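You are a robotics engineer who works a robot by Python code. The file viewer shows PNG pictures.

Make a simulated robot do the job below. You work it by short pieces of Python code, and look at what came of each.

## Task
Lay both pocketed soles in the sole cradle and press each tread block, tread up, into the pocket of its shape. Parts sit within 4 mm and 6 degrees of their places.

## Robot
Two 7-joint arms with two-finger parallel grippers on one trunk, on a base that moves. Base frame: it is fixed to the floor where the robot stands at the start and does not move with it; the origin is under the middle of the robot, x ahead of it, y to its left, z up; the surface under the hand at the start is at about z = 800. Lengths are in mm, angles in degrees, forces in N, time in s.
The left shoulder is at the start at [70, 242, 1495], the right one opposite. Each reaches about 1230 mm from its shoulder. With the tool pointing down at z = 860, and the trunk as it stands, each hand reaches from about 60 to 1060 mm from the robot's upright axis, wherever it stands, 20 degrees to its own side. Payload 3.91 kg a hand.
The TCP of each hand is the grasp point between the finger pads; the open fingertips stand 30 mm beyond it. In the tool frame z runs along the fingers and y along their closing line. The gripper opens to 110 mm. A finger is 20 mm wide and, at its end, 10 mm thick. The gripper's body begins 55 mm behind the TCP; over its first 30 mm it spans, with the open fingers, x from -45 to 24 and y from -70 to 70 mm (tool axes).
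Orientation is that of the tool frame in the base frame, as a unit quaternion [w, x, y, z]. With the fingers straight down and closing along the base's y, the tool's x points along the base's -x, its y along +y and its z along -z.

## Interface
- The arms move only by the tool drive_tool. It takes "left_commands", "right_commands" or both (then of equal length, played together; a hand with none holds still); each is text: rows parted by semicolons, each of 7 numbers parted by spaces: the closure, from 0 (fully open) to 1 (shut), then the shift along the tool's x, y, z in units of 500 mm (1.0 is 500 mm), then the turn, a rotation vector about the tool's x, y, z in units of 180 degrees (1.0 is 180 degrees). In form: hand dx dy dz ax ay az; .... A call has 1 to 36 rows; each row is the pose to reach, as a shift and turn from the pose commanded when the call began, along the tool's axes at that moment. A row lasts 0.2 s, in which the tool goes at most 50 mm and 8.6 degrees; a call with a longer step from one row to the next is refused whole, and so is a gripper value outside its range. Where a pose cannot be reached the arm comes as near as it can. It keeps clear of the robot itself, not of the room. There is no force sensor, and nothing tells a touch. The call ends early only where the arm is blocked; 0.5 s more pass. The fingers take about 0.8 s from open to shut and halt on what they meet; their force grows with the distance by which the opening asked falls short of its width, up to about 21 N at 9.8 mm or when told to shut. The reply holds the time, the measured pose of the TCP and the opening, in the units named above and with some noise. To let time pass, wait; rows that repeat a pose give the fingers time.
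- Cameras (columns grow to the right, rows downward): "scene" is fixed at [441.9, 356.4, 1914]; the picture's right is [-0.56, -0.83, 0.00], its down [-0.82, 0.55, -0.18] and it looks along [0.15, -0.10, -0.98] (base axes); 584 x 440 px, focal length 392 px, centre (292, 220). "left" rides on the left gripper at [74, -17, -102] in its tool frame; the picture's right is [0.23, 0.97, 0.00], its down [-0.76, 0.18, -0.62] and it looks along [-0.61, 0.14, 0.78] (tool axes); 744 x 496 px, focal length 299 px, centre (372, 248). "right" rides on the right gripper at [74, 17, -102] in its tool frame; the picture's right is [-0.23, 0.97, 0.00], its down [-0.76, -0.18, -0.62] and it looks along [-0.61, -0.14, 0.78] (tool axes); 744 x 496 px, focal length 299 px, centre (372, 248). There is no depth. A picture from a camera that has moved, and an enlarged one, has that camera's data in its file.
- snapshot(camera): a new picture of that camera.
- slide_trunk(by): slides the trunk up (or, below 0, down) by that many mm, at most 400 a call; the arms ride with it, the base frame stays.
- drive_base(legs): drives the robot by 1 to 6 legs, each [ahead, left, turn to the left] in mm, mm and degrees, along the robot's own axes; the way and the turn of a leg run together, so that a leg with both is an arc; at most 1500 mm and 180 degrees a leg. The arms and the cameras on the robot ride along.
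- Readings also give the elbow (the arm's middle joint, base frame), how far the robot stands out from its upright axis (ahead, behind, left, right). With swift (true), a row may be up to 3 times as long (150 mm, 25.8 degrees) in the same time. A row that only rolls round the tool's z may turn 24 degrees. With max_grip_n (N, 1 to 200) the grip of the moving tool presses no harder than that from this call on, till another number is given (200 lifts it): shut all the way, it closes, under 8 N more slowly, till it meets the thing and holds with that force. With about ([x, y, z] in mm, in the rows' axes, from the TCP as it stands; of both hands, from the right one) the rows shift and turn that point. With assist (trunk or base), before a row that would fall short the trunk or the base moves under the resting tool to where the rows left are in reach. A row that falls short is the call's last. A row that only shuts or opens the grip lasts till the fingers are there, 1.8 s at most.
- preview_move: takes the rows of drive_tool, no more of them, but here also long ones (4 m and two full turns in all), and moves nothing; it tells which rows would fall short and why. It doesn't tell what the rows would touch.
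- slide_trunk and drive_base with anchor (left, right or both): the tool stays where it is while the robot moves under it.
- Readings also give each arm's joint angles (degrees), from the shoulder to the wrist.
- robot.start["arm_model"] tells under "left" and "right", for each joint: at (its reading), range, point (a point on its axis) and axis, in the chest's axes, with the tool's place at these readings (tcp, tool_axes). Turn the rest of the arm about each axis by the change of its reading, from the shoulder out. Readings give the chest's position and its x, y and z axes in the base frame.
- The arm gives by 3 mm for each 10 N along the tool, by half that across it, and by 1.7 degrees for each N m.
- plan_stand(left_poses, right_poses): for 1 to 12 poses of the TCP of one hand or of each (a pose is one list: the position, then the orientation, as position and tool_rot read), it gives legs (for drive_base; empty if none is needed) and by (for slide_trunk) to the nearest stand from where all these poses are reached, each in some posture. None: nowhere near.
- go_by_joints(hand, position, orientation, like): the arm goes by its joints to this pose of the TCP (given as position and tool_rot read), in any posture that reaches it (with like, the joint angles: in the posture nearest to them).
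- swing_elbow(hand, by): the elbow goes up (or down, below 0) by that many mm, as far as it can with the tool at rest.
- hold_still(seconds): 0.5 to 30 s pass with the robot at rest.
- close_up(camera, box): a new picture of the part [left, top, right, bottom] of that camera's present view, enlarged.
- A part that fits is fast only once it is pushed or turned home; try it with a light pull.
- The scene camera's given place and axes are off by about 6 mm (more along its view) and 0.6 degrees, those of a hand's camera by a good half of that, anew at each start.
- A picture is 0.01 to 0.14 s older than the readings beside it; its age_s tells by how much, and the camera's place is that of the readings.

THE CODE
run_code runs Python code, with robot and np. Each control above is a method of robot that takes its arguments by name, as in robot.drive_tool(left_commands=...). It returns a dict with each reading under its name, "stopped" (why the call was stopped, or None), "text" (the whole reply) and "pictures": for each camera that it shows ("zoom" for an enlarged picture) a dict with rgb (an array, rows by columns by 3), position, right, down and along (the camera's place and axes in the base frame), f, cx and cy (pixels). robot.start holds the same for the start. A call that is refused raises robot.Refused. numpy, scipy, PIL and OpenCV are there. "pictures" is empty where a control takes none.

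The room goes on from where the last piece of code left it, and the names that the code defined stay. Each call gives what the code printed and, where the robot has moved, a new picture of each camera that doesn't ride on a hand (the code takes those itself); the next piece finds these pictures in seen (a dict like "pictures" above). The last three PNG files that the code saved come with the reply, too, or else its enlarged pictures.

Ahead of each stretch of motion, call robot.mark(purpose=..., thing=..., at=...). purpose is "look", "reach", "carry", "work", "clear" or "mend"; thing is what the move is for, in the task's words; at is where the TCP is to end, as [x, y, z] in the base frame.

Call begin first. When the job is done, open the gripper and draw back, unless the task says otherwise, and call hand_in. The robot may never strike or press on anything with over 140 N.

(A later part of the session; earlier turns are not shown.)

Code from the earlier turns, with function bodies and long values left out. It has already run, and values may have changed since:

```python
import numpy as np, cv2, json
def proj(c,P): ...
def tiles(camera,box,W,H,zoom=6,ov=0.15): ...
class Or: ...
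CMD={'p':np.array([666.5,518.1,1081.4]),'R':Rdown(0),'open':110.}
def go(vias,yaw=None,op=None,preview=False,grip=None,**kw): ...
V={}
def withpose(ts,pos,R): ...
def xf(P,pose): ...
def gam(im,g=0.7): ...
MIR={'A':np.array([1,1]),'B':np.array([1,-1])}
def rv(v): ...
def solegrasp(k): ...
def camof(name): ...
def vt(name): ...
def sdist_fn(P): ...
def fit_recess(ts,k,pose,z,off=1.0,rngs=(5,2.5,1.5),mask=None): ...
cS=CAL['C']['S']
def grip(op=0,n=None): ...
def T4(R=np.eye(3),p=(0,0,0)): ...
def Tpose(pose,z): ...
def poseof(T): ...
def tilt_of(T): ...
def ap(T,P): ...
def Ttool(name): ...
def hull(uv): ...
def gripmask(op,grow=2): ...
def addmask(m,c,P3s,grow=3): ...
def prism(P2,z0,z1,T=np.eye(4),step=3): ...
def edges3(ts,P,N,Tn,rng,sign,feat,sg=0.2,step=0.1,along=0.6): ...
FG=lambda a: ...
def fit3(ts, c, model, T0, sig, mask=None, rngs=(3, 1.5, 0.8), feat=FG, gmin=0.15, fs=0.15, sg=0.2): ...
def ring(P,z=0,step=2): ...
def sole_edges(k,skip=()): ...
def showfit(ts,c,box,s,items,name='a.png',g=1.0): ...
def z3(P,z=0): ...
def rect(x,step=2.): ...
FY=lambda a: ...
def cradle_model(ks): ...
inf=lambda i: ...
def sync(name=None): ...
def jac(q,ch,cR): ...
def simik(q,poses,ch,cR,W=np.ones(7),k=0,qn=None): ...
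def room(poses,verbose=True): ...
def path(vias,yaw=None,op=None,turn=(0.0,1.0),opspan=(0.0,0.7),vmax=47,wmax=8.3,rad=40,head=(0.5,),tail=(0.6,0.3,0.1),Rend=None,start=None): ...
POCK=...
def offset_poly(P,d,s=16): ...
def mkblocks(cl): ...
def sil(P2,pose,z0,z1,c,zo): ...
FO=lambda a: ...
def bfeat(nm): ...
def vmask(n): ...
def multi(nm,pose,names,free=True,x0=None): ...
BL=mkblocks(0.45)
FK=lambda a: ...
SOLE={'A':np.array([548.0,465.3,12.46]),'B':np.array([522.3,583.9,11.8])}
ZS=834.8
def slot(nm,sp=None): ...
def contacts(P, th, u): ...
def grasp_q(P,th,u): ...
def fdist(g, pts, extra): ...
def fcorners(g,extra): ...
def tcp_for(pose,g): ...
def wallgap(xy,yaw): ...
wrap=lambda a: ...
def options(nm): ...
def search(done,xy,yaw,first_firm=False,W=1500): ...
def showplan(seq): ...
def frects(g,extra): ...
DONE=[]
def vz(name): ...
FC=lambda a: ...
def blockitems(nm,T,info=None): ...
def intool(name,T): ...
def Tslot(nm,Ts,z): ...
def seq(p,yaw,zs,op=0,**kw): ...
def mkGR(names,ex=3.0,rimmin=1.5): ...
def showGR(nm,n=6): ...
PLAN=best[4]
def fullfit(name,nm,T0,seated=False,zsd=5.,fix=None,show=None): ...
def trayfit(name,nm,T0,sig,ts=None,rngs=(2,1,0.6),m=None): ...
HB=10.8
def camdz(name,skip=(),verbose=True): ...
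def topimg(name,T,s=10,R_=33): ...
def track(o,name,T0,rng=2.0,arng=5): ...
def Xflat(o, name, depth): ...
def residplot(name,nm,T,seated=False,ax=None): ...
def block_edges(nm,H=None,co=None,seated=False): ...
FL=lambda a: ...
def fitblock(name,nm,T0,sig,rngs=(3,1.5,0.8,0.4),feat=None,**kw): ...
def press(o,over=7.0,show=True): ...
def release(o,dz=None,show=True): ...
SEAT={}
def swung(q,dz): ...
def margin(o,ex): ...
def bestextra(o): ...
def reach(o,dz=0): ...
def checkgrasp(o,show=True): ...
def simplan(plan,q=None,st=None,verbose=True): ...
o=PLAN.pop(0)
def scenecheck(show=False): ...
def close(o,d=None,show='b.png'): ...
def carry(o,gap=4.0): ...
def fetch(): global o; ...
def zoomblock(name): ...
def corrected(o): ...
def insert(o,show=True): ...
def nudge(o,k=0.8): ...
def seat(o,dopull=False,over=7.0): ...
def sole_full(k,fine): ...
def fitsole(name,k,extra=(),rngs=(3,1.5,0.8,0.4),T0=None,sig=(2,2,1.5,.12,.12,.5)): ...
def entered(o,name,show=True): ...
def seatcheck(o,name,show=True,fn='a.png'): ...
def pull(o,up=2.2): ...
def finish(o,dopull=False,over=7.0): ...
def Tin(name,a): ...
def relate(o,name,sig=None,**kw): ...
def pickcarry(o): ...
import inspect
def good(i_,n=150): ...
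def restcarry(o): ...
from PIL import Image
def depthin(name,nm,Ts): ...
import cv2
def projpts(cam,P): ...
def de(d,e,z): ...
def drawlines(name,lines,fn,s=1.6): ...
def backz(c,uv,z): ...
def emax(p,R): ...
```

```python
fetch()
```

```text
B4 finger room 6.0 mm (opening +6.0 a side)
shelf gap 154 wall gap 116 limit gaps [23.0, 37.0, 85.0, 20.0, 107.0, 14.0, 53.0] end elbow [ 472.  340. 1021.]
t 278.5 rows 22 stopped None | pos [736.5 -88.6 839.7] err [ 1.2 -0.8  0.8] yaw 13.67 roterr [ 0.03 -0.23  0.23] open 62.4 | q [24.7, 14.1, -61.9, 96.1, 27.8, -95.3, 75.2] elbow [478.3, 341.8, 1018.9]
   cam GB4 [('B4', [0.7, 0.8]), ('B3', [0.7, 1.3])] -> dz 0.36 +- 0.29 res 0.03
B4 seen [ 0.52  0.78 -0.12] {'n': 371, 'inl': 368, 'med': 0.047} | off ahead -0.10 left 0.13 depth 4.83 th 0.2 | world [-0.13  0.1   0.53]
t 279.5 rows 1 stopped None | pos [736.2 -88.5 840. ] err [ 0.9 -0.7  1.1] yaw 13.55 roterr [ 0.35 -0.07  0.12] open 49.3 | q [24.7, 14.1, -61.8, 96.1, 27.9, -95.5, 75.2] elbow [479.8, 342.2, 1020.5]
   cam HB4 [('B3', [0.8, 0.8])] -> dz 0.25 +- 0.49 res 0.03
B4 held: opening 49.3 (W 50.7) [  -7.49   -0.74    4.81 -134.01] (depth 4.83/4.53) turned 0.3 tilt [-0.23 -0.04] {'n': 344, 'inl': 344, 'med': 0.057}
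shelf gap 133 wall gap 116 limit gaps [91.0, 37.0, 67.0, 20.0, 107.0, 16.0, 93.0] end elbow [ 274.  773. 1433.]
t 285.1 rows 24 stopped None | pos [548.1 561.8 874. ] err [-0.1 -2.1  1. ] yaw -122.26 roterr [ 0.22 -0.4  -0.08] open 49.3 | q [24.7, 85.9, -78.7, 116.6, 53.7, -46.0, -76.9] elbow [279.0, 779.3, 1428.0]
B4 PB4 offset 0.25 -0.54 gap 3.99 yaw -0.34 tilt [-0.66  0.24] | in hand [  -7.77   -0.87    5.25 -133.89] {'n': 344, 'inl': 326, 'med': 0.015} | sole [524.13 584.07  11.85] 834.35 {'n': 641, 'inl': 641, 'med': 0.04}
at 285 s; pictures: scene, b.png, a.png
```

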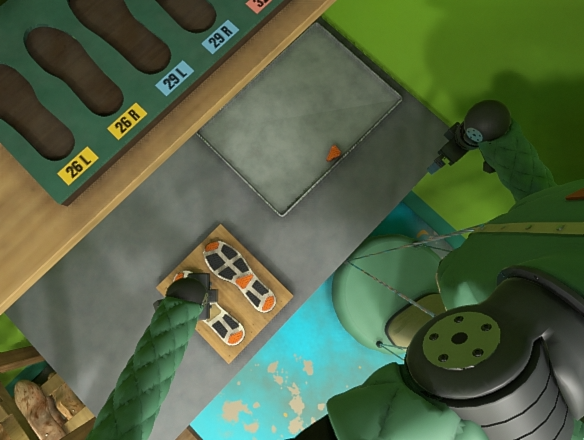

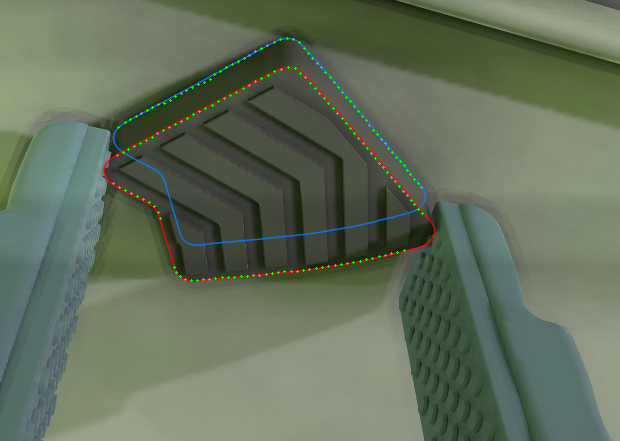

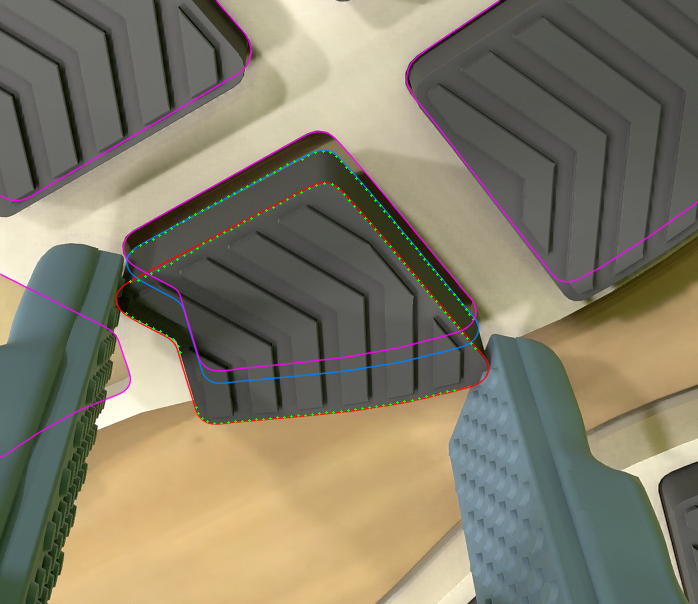

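```python
seat(o); bad=scenecheck()
```

```text
t 286.1 rows 4 stopped None | pos [549.  563.2 869.3] err [ 0.9 -1.   3.3] yaw -121.69 roterr [-0.03 -0.41  0.15] open 49.3 | q [24.5, 85.5, -78.7, 115.9, 53.7, -45.7, -76.6] elbow [280.3, 777.9, 1425.1]
B4 entered: xy [0.77 0.45] depth 1.03 yaw 0.20 tilt [-0.65  0.19] | in hand [  -7.76   -0.86    5.25 -133.93] {'n': 217, 'inl': 214, 'med': 0.012} | moved minus commanded [0.56 0.88 1.98] | sole [524.73 584.05  11.85] 834.59 {'n': 604, 'inl': 604, 'med': 0.044}
t 286.9 rows 3 stopped None | pos [548.8 561.7 866.8] err [ 1.1 -2.1  8.8] yaw -121.69 roterr [ 0.12 -0.46  0.15] open 49.3 | q [24.3, 85.2, -78.8, 115.5, 53.6, -45.5, -76.6] elbow [281.2, 776.4, 1423.3]
B4 JB4 in pocket: xy [-0.08 -0.04] depth 4.01 yaw 0.10 tilt [-0.1  -0.08] | in hand [  -7.67   -0.83    5.07 -133.8 ] {'n': 216, 'inl': 215, 'med': 0.01} | sole [524.65 583.31  11.81] 834.89 {'n': 665, 'inl': 665, 'med': 0.04}
   depth by travel 3.82, give [0.37 0.72 7.17] = 24 N, tips above sole 1.69
t 288.1 rows 3 stopped None | pos [548.3 561.9 866.5] err [ 0.6 -1.9  1.8] yaw -121.69 roterr [-0.09 -0.31  0.15] open 54.2 | q [24.3, 85.3, -78.7, 115.7, 53.5, -45.6, -76.5] elbow [278.7, 778.2, 1424.1]
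B4 LB4 in pocket: xy [-0.06 -0.01] depth 3.95 yaw 0.09 tilt [-0.1 -0.1] | in hand [  -7.87   -0.29    5.47 -133.78] {'n': 235, 'inl': 235, 'med': 0.01} | sole [524.7  583.41  11.79] 834.96 {'n': 656, 'inl': 655, 'med': 0.041}
   depth by travel 4.16, give [-0.17  0.88  0.16] = 1 N, tips above sole 1.36
tray check: all as mapped
at 288 s; pictures: scene, a.png
```

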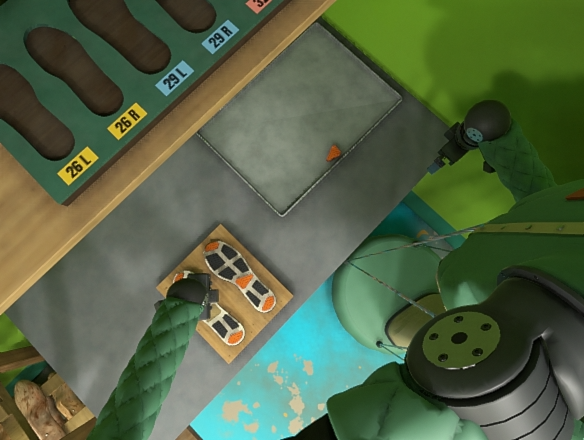

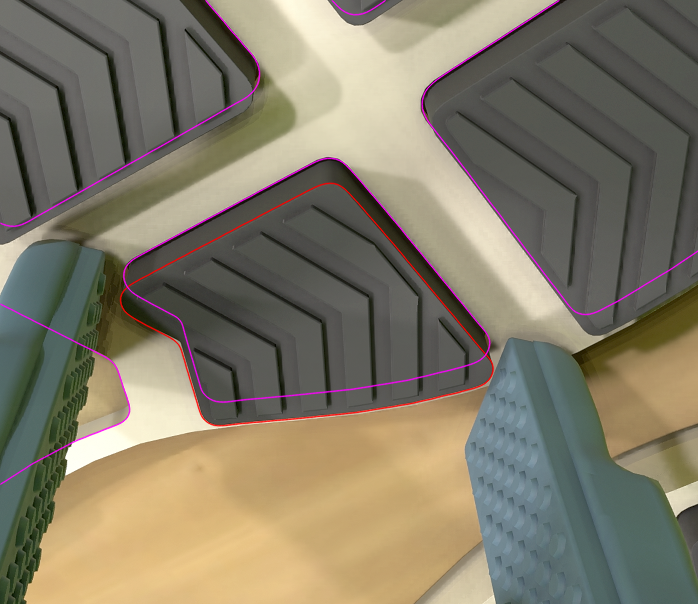

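```python
fetch()
```

```text
B3 finger room 6.0 mm (opening +6.0 a side)
shelf gap 137 wall gap 256 limit gaps [91.0, 57.0, 63.0, 20.0, 108.0, 30.0, 74.0] end elbow [ 535.  512. 1135.]
t 292.2 rows 19 stopped None | pos [690.3  45.9 839.9] err [ 1.2 -1.2  0.8] yaw -173.23 roterr [-0.11 -0.01  0.14] open 59.5 | q [40.6, 34.0, -85.8, 108.2, 43.3, -80.6, -96.6] elbow [549.0, 514.9, 1143.3]
   cam GB3 [('B3', [1.0, 0.6])] -> dz -0.19 +- 0.57 res 0.03
B3 seen [ 0.91  0.52 -0.16] {'n': 371, 'inl': 371, 'med': 0.036} | off ahead -0.34 left -0.36 depth 4.01 th 0.2 | world [ 0.29  0.4  -0.29]
t 293.5 rows 1 stopped None | pos [689.9  45.7 840.1] err [ 0.8 -1.4  1. ] yaw -173.23 roterr [-0.01  0.11  0.14] open 46.1 | q [40.6, 33.9, -85.9, 108.2, 43.2, -80.9, -96.5] elbow [549.0, 514.9, 1143.3]
   cam HB3 [] -> dz 0.00 +- 0.60 res 0.00
B3 held: opening 46.1 (W 47.5) [  -6.03    4.92    4.1  -177.76] (depth 4.01/4.15) turned 0.1 tilt [-0.11 -0.02] {'n': 312, 'inl': 312, 'med': 0.031}
shelf gap 122 wall gap 256 limit gaps [96.0, 55.0, 58.0, 17.0, 111.0, 31.0, 52.0] end elbow [ 255.  779. 1464.]
t 297.8 rows 20 stopped None | pos [495.8 579.1 876.5] err [ 1.2 -1.5  2.6] yaw -166.11 roterr [ 0.11  0.01 -0.13] open 46.1 | q [27.4, 89.7, -86.6, 118.6, 50.3, -41.5, -118.5] elbow [260.7, 783.5, 1460.6]
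B3 PB3 offset 1.33 -0.42 gap 4.79 yaw -0.03 tilt [-0.29 -0.03] | in hand [  -6.01    5.03    3.88 -177.96] {'n': 313, 'inl': 313, 'med': 0.029} | sole [524.26 583.74  11.78] 834.72 {'n': 487, 'inl': 487, 'med': 0.035}
at 298 s; pictures: scene, b.png, a.png
```

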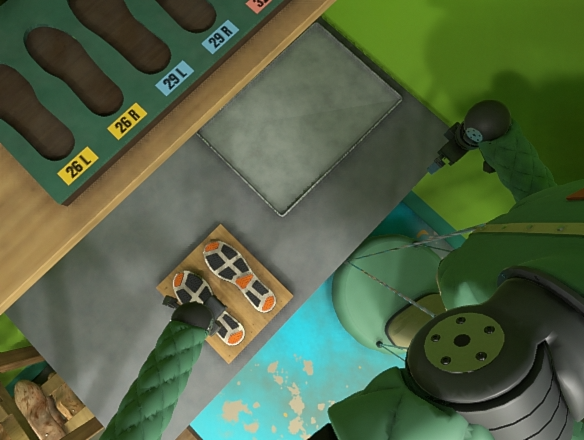

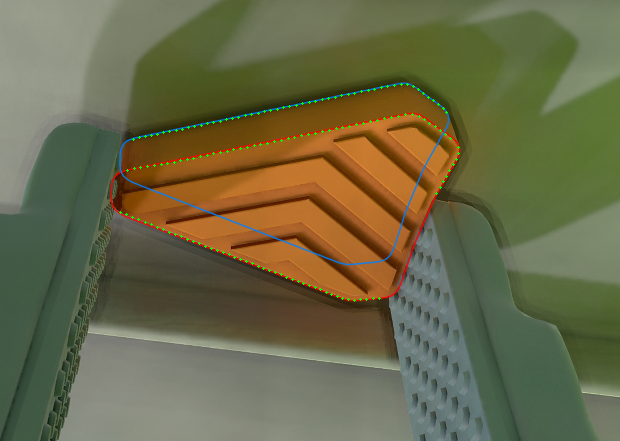

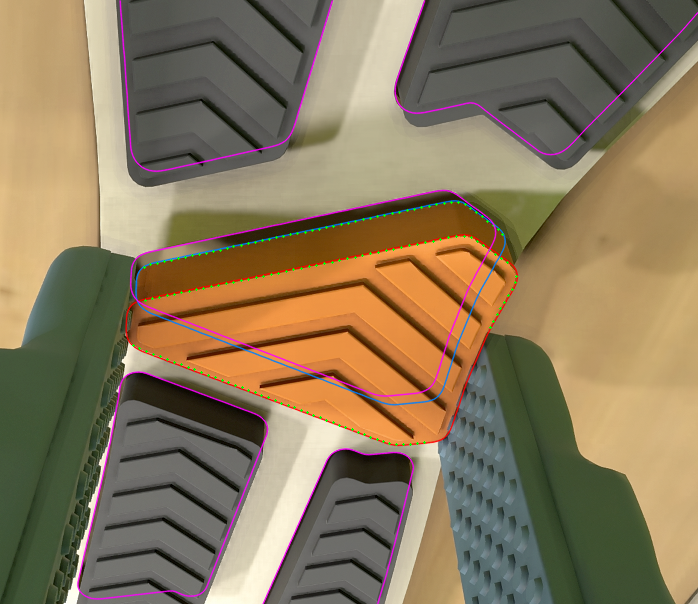

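```python
seat(o)
```

```text
t 298.9 rows 4 stopped None | pos [494.3 579.2 867. ] err [ 0.5 -1.6  0.9] yaw -166.11 roterr [ 0.11  0.01 -0.17] open 46.1 | q [26.9, 89.0, -86.8, 117.8, 49.7, -41.0, -118.1] elbow [261.3, 786.6, 1454.6]
B3 entered: xy [-0.53 -0.1 ] depth 3.95 yaw 0.12 tilt [-0.45 -0.39] | in hand [  -5.98    5.01    3.87 -178.07] {'n': 208, 'inl': 208, 'med': 0.023} | moved minus commanded [-1.05  0.02 -0.94] | sole [524.4  583.91  11.78] 833.88 {'n': 417, 'inl': 417, 'med': 0.034}
t 299.9 rows 3 stopped None | pos [494.6 579.3 867. ] err [ 0.5 -1.7  8.9] yaw -166.11 roterr [ 0.13 -0.1  -0.17] open 46.1 | q [26.9, 88.9, -86.7, 117.5, 49.9, -40.8, -118.5] elbow [264.5, 781.8, 1453.8]
B3 JB3 in pocket: xy [-0.22 -0.13] depth 4.20 yaw -0.06 tilt [-0.11 -0.09] | in hand [  -5.84    5.1     3.61 -177.88] {'n': 209, 'inl': 209, 'med': 0.022} | sole [524.25 583.9   11.73] 833.88 {'n': 438, 'inl': 438, 'med': 0.036}
   depth by travel 3.95, give [-0.87 -0.01  7.05] = 23 N, tips above sole 2.99
t 301.1 rows 3 stopped None | pos [496.2 579.7 866.3] err [ 2.1 -1.3  1.6] yaw -166.11 roterr [ 0.    0.   -0.17] open 50.9 | q [26.8, 88.8, -86.7, 117.6, 49.8, -40.9, -118.3] elbow [262.3, 781.1, 1453.8]
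B3 LB3 in pocket: xy [-0.17 -0.1 ] depth 4.08 yaw -0.04 tilt [-0.21 -0.03] | in hand [  -5.22    5.08    5.88 -177.89] {'n': 223, 'inl': 223, 'med': 0.021} | sole [525.17 583.92  11.65] 835.4 {'n': 443, 'inl': 442, 'med': 0.037}
   depth by travel 6.09, give [-0.2   0.16 -1.64] = -5 N, tips above sole 0.85
at 301 s; pictures: scene, a.png
```

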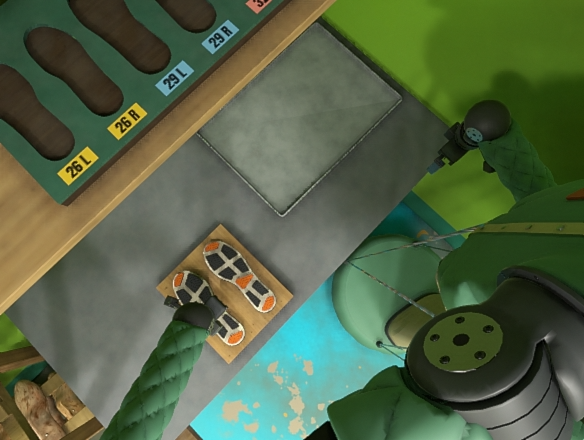

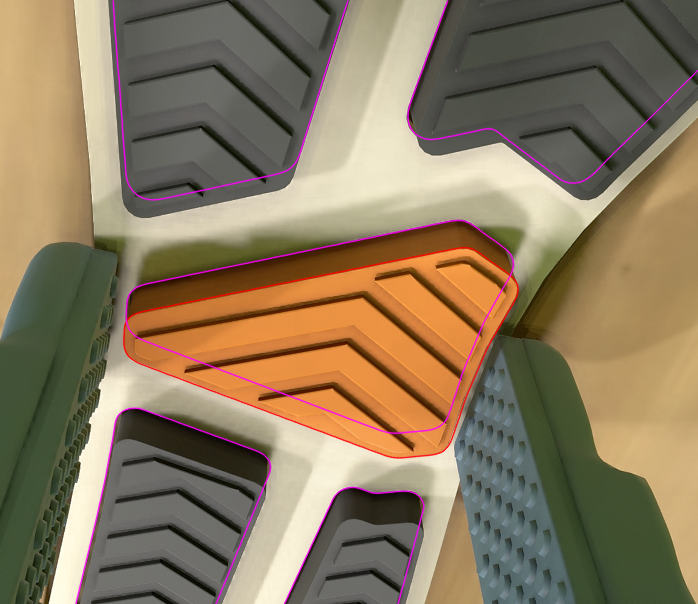

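```python
c=CMD['p'].copy(); end=np.array([445.,700.,985.])
vias=[[c[0],c[1],c[2]+60],end]
kw=dict(op=110,opspan=(0.16,0.9),rad=35,head=(0.3,0.6),tail=(0.7,0.4,0.15))
poses,_=path(vias,**kw); ws,wg,lim=room(poses); print([(p.round().tolist(),round(op)) for p,R,op in poses])
assert ws>20 and wg>0 and lim.min()>3
robot.mark(purpose='clear',thing='sole cradle with both finished soles',at=end.tolist())
r=go(vias,**kw)
z=robot.close_up(camera='scene',box=[135,215,325,365])['pictures']['zoom']
Image.fromarray(cv2.resize(z['rgb'],None,fx=2,fy=2,interpolation=cv2.INTER_CUBIC)).save('a.png')
```

```text
shelf gap 144 wall gap 369 limit gaps [93.0, 40.0, 61.0, 22.0, 93.0, 73.0, 30.0] end elbow [ 181.  772. 1603.]
[([494.0, 581.0, 879.0], 51), ([493.0, 583.0, 907.0], 56), ([482.0, 611.0, 940.0], 75), ([465.0, 651.0, 960.0], 94), ([454.0, 678.0, 974.0], 107), ([447.0, 694.0, 982.0], 110), ([445.0, 700.0, 985.0], 110)]
t 303.6 rows 7 stopped None | pos [444.6 698.9 984.6] err [-0.4 -1.1 -0.4] yaw -165.86 roterr [0.   0.   0.08] open 109.8 | q [30.3, 106.6, -88.3, 119.9, 69.9, -34.2, -141.5] elbow [181.3, 773.8, 1602.5]
at 304 s; pictures: scene, a.png
```

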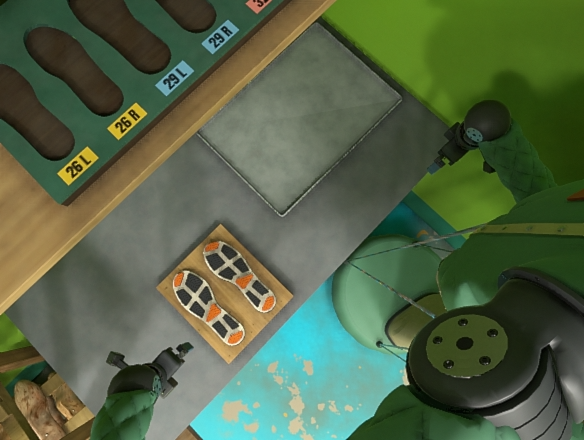

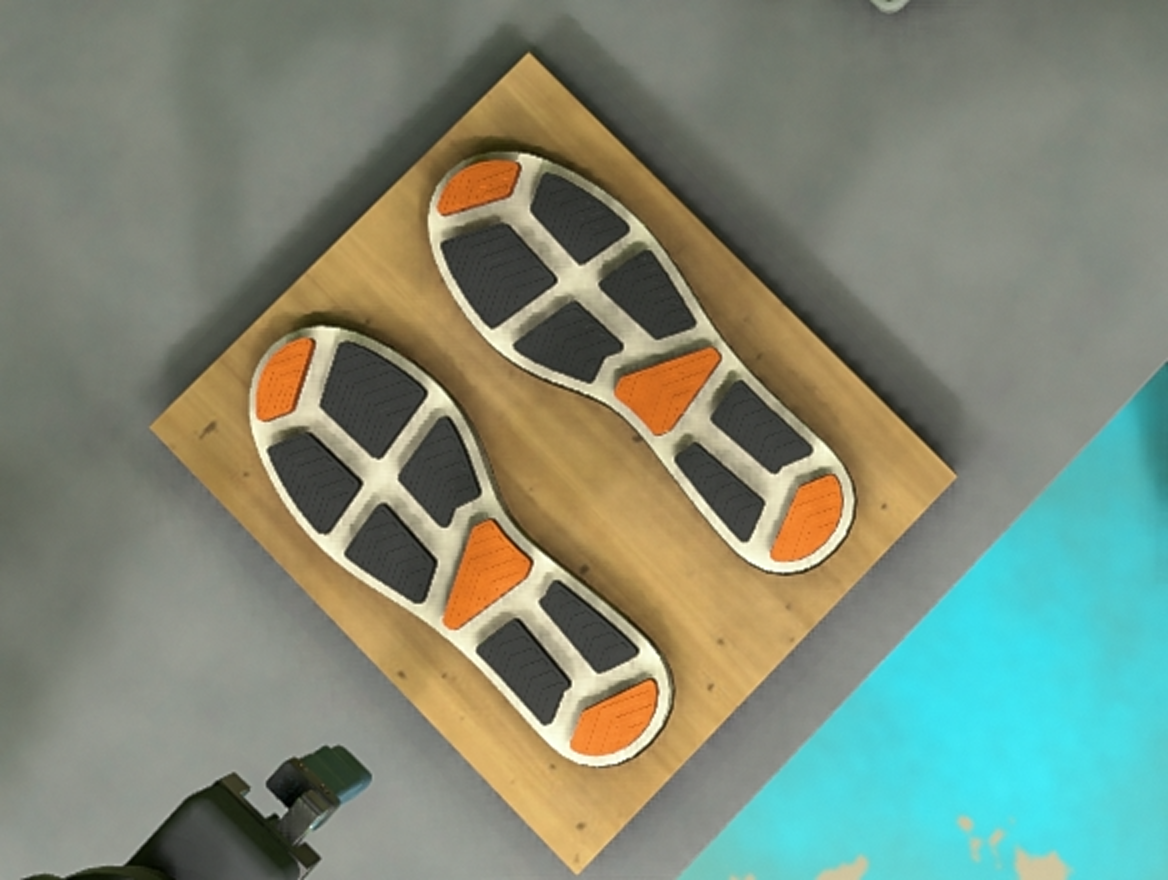

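```python
tt=withpose(tiles('scene',[160,225,295,360],584,440),cS['pos'],cS['R'])
ZB=ZS+HB-4
res={}
for nm in sorted(DONE):
    sl=slot(nm)
    try:
        T,i_=trayfit('S',nm,Tpose(sl,ZB),[1.5,1.5,.01,.01,.01,2],ts=tt,rngs=(1.8,1.0,0.8)); d=np.r_[poseof(T)[:2]-sl[:2],wrap(poseof(T)[2]-sl[2])]
        rel=SEAT.get(nm); print(nm,'scene offset',d.round(2),inf(i_),'| at release: depth %.2f xy'%(HB-rel[2,3]),rel[:2,3].round(2),'yaw %.2f'%poseof(rel)[2])
    except Exception as ex: print(nm,'ERR',ex)
O2=Or(tt,385,690,370,675,ZB,3.4); im=gam(O2.im,0.7).copy()
for nm in DONE: O2.draw(im,xf(BL[nm],slot(nm)),(0,255,255))
Image.fromarray(im).save('a.png')
l=robot.snapshot(camera='left')['pictures']['left']; Image.fromarray(l['rgb']).save('b.png')
rr=robot.snapshot(camera='right')['pictures']['right']; Image.fromarray(rr['rgb']).save('c.png')
print(len(DONE),PLAN)
```

```text
A0 scene offset [-1.32 -0.14  1.02] {'n': 96, 'inl': 71, 'med': 0.148} | at release: depth 4.06 xy [0.13 0.03] yaw -0.16
A1 scene offset [-1.46 -0.38  0.26] {'n': 231, 'inl': 221, 'med': 0.05} | at release: depth 4.07 xy [ 0.   -0.26] yaw 0.30
A2 scene offset [-1.28 -0.16  0.06] {'n': 125, 'inl': 123, 'med': 0.024} | at release: depth 3.94 xy [0.03 0.16] yaw 0.21
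A3 scene offset [-1.37 -0.37  0.1 ] {'n': 227, 'inl': 219, 'med': 0.072} | at release: depth 4.23 xy [-0.27  0.01] yaw 0.22
A4 scene offset [-1.32 -0.08  0.13] {'n': 221, 'inl': 182, 'med': 0.093} | at release: depth 4.05 xy [ 0.02 -0.2 ] yaw 0.04
A5 scene offset [-1.51 -0.11 -0.06] {'n': 217, 'inl': 203, 'med': 0.072} | at release: depth 3.91 xy [ 0.12 -0.01] yaw -0.02
A6 scene offset [-1.32 -0.16  0.01] {'n': 272, 'inl': 260, 'med': 0.06} | at release: depth 3.27 xy [-0.01 -0.24] yaw -0.09
A7 ERR 'NoneType' object is not subscriptable
A8 scene offset [-1.3   0.16  0.44] {'n': 198, 'inl': 190, 'med': 0.055} | at release: depth 3.92 xy [-0.06  0.07] yaw -0.18
B0 scene offset [-2.15  0.08 -0.21] {'n': 132, 'inl': 117, 'med': 0.088} | at release: depth 4.05 xy [-0.03 -0.16] yaw -0.06
B1 scene offset [-2.26  0.43 -0.23] {'n': 222, 'inl': 159, 'med': 0.168} | at release: depth 3.87 xy [ 0.03 -0.01] yaw -0.04
B2 scene offset [-1.9   0.18  0.21] {'n': 233, 'inl': 149, 'med': 0.119} | at release: depth 4.15 xy [-0.05 -0.28] yaw 0.01
B3 scene offset [-2.23  0.6   0.18] {'n': 188, 'inl': 169, 'med': 0.049} | at release: depth 4.08 xy [-0.17 -0.1 ] yaw -0.04
B4 scene offset [-2.11  0.52  0.58] {'n': 224, 'inl': 162, 'med': 0.174} | at release: depth 3.95 xy [-0.06 -0.01] yaw 0.09
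B5 scene offset [-2.05  0.39 -0.3 ] {'n': 251, 'inl': 172, 'med': 0.143} | at release: depth 3.84 xy [0.02 0.01] yaw -0.21
B6 scene offset [-1.91  0.5  -0.28] {'n': 299, 'inl': 286, 'med': 0.108} | at release: depth 3.82 xy [-0.01  0.  ] yaw -0.17
B7 scene offset [-1.89  0.41 -0.23] {'n': 258, 'inl': 162, 'med': 0.113} | at release: depth 3.65 xy [0.02 0.12] yaw -0.29
B8 scene offset [-1.93  0.77  0.8 ] {'n': 198, 'inl': 140, 'med': 0.197} | at release: depth 3.64 xy [-0.02  0.12] yaw 0.07
18 []
at 304 s; pictures: a.png, b.png, c.png
```

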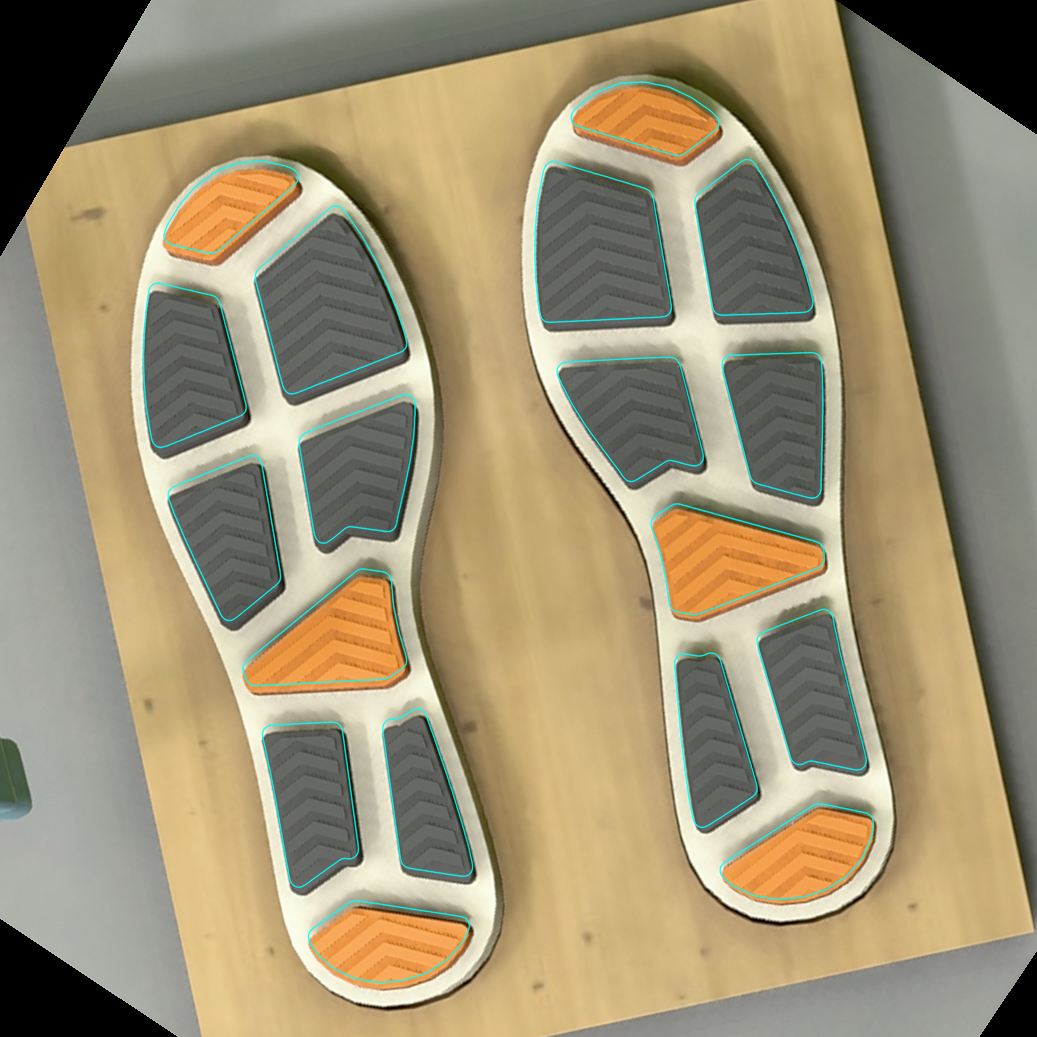

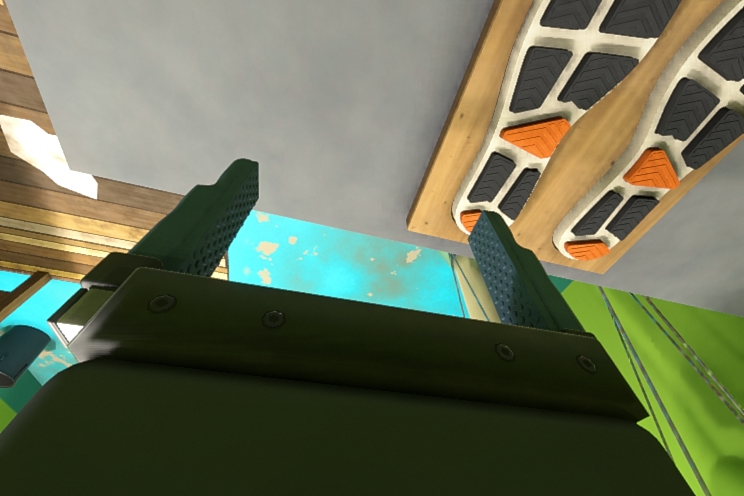

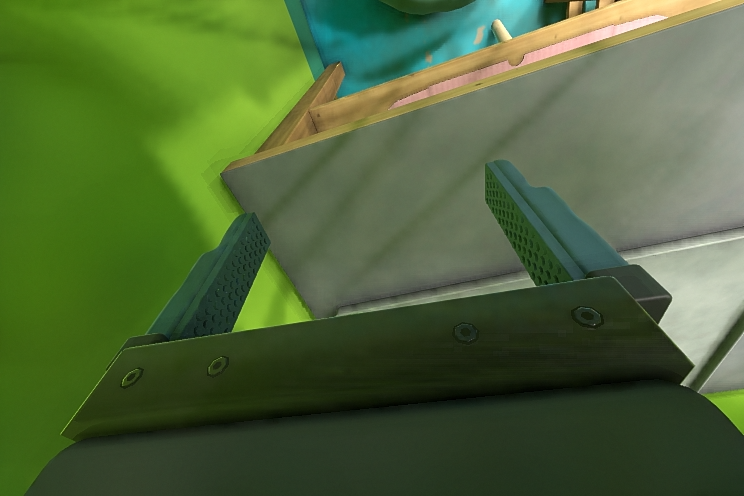

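```python
for name in ('LA8','JA8','LA3','KA6','LA5','LA4'):
    try:
        Ts,is_=fitsole(name,'A'); print(name,inf(is_))
    except Exception as ex: print(name,'ERR',ex); continue
    for nm in ('A6','A7'):
        try: depthin(name,nm,Ts)
        except Exception as ex: pass
z=robot.close_up(camera='left',box=[440,0,744,290])['pictures']['zoom']; Image.fromarray(cv2.resize(z['rgb'],None,fx=1.5,fy=1.5,interpolation=cv2.INTER_CUBIC)).save('a.png')
```

```text
LA8 {'n': 187, 'inl': 187, 'med': 0.067}
A6 in LA8 xy [-0.01 -0.05] depth 3.69 yaw -0.09 [-0.01  0.01] {'n': 58, 'inl': 58, 'med': 0.013}
A7 in LA8 xy [-0.01  0.05] depth 1.71 yaw 0.26 [-0.    0.01] {'n': 32, 'inl': 32, 'med': 0.01}
JA8 {'n': 172, 'inl': 172, 'med': 0.055}
A6 in JA8 xy [-0.01 -0.04] depth 3.70 yaw -0.10 [-0.01  0.01] {'n': 52, 'inl': 52, 'med': 0.013}
A7 in JA8 xy [-0.01  0.05] depth 1.74 yaw 0.30 [-0.    0.01] {'n': 26, 'inl': 25, 'med': 0.007}
LA3 {'n': 450, 'inl': 450, 'med': 0.035}
A6 in LA3 xy [-0.  0.] depth 4.00 yaw 0.00 [ 0. -0.] {'n': 0, 'inl': 0, 'med': nan}
A7 in LA3 xy [0. 0.] depth 4.00 yaw 0.00 [ 0. -0.] {'n': 0, 'inl': 0, 'med': nan}
KA6 {'n': 525, 'inl': 524, 'med': 0.029}
A6 in KA6 xy [-0.27  0.03] depth 3.01 yaw -0.04 [ 0.02 -0.01] {'n': 31, 'inl': 26, 'med': 0.059}
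A7 in KA6 xy [0. 0.] depth 4.00 yaw 0.00 [ 0. -0.] {'n': 0, 'inl': 0, 'med': nan}
LA5 {'n': 347, 'inl': 339, 'med': 0.016}
A6 in LA5 xy [-0.  0.] depth 4.00 yaw -0.00 [-0.  0.] {'n': 0, 'inl': 0, 'med': nan}
A7 in LA5 xy [-0.    0.02] depth 3.77 yaw -0.14 [0.   0.01] {'n': 57, 'inl': 57, 'med': 0.009}
LA4 {'n': 728, 'inl': 724, 'med': 0.022}
A6 in LA4 xy [0.33 0.26] depth 4.88 yaw -1.43 [ 0.05 -0.06] {'n': 62, 'inl': 58, 'med': 0.031}
A7 in LA4 xy [ 0.01 -0.  ] depth 3.84 yaw 0.00 [0. 0.] {'n': 7, 'inl': 7, 'med': 0.005}
at 304 s; pictures: a.png
```

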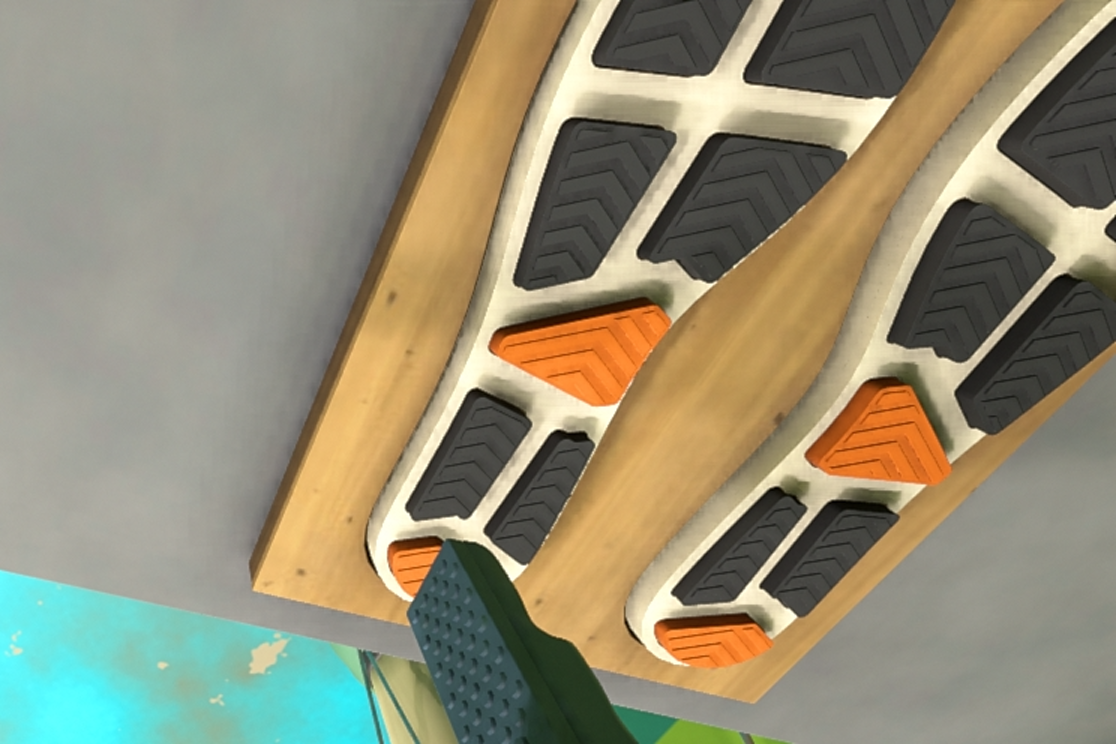

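```python
def ovl(name,nm,S,fn,depths=((4,(0,255,0)),(1.7,(255,0,0))),Ts=None,pad=14):
    if Ts is None: Ts,is_=fitsole(name,S)
    c=camof(name); uv=proj(c,ap(Tslot(nm,Ts,HB-4),z3(BL[nm]))); 
    box=np.array([max(uv[:,0].min()-pad,0),max(uv[:,1].min()-pad,0),min(uv[:,0].max()+pad,744),min(uv[:,1].max()+pad,496)]).astype(int)
    s=min(900/(box[2]-box[0]),800/(box[3]-box[1]))
    items=[(ap(Tslot(nm,Ts,HB-d),z3(BL[nm])),col,'l') for d,col in depths]+[(ap(Ts,z3(P*MIR[S])),(255,0,255),'l') for P in POCK]
    print(name,box); return showfit(vz(name),c,box,s,items,g=0.55,name=fn)
ovl('LA8','A7','A','a.png')
# which stored views see A7 unobstructed, after A8 was laid?
Ts=Tpose(SOLE['A'],ZS)
for k in list(V.keys())[list(V.keys()).index('LA6'):]:
    c=camof(k); P=ap(Tslot('A7',Ts,HB-4),z3(BL['A7'])); z=(P-c['pos'])@c['R'][2]
    if z.min()<20: continue
    uv=proj(c,P); f=((uv[:,0]>0)&(uv[:,0]<744)&(uv[:,1]>0)&(uv[:,1]<270+0.15*(uv[:,0]-140))).mean()
    if f>0.3: print(k,round(f,2),uv.mean(0).round(),round(z.mean()))
```

```text
LA8 [373 226 448 314]
LA6 1.0 [365.  72.] 110
PA8 1.0 [411. 265.] 182
IA8 1.0 [411. 269.] 177
JA8 1.0 [413. 272.] 176
LA8 1.0 [414. 273.] 176
PA1 1.0 [597. 273.] 183
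IA1 1.0 [601. 283.] 178
JA1 1.0 [605. 285.] 177
LA1 1.0 [604. 287.] 177
PA3 0.4 [492. -36.] 98
IA3 0.41 [499. -33.] 95
JA3 0.4 [504. -36.] 92
LA3 0.39 [504. -41.] 92
PB0 0.67 [630. 336.] 229
IB0 0.52 [634. 344.] 224
JB0 0.41 [639. 350.] 222
LB0 0.39 [637. 351.] 221
PB4 0.94 [522. 304.] 202
IB4 0.79 [522. 312.] 200
JB4 0.76 [524. 313.] 197
LB4 0.76 [525. 314.] 196
at 304 s; pictures: a.png
```

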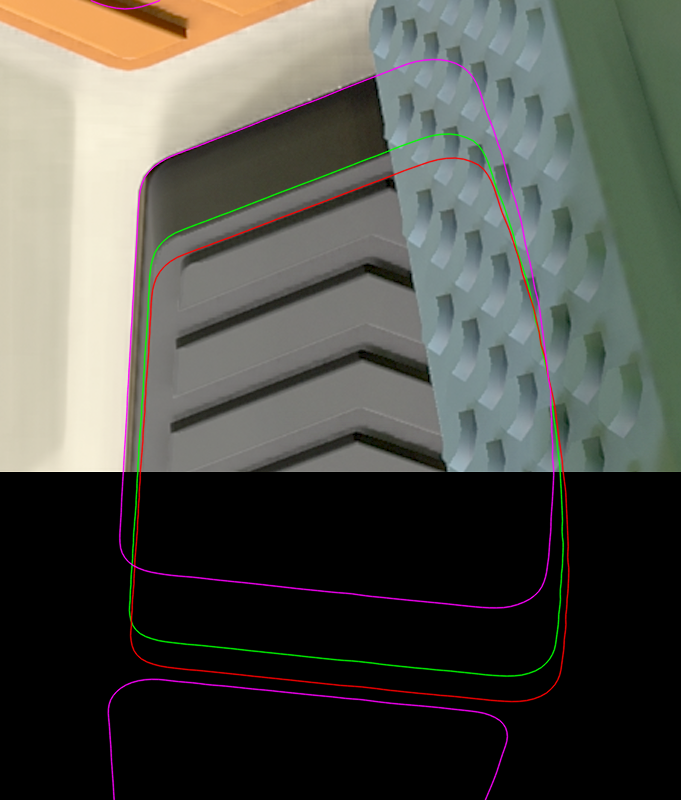

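Request:
hand_in()

```text
Handed in.
```

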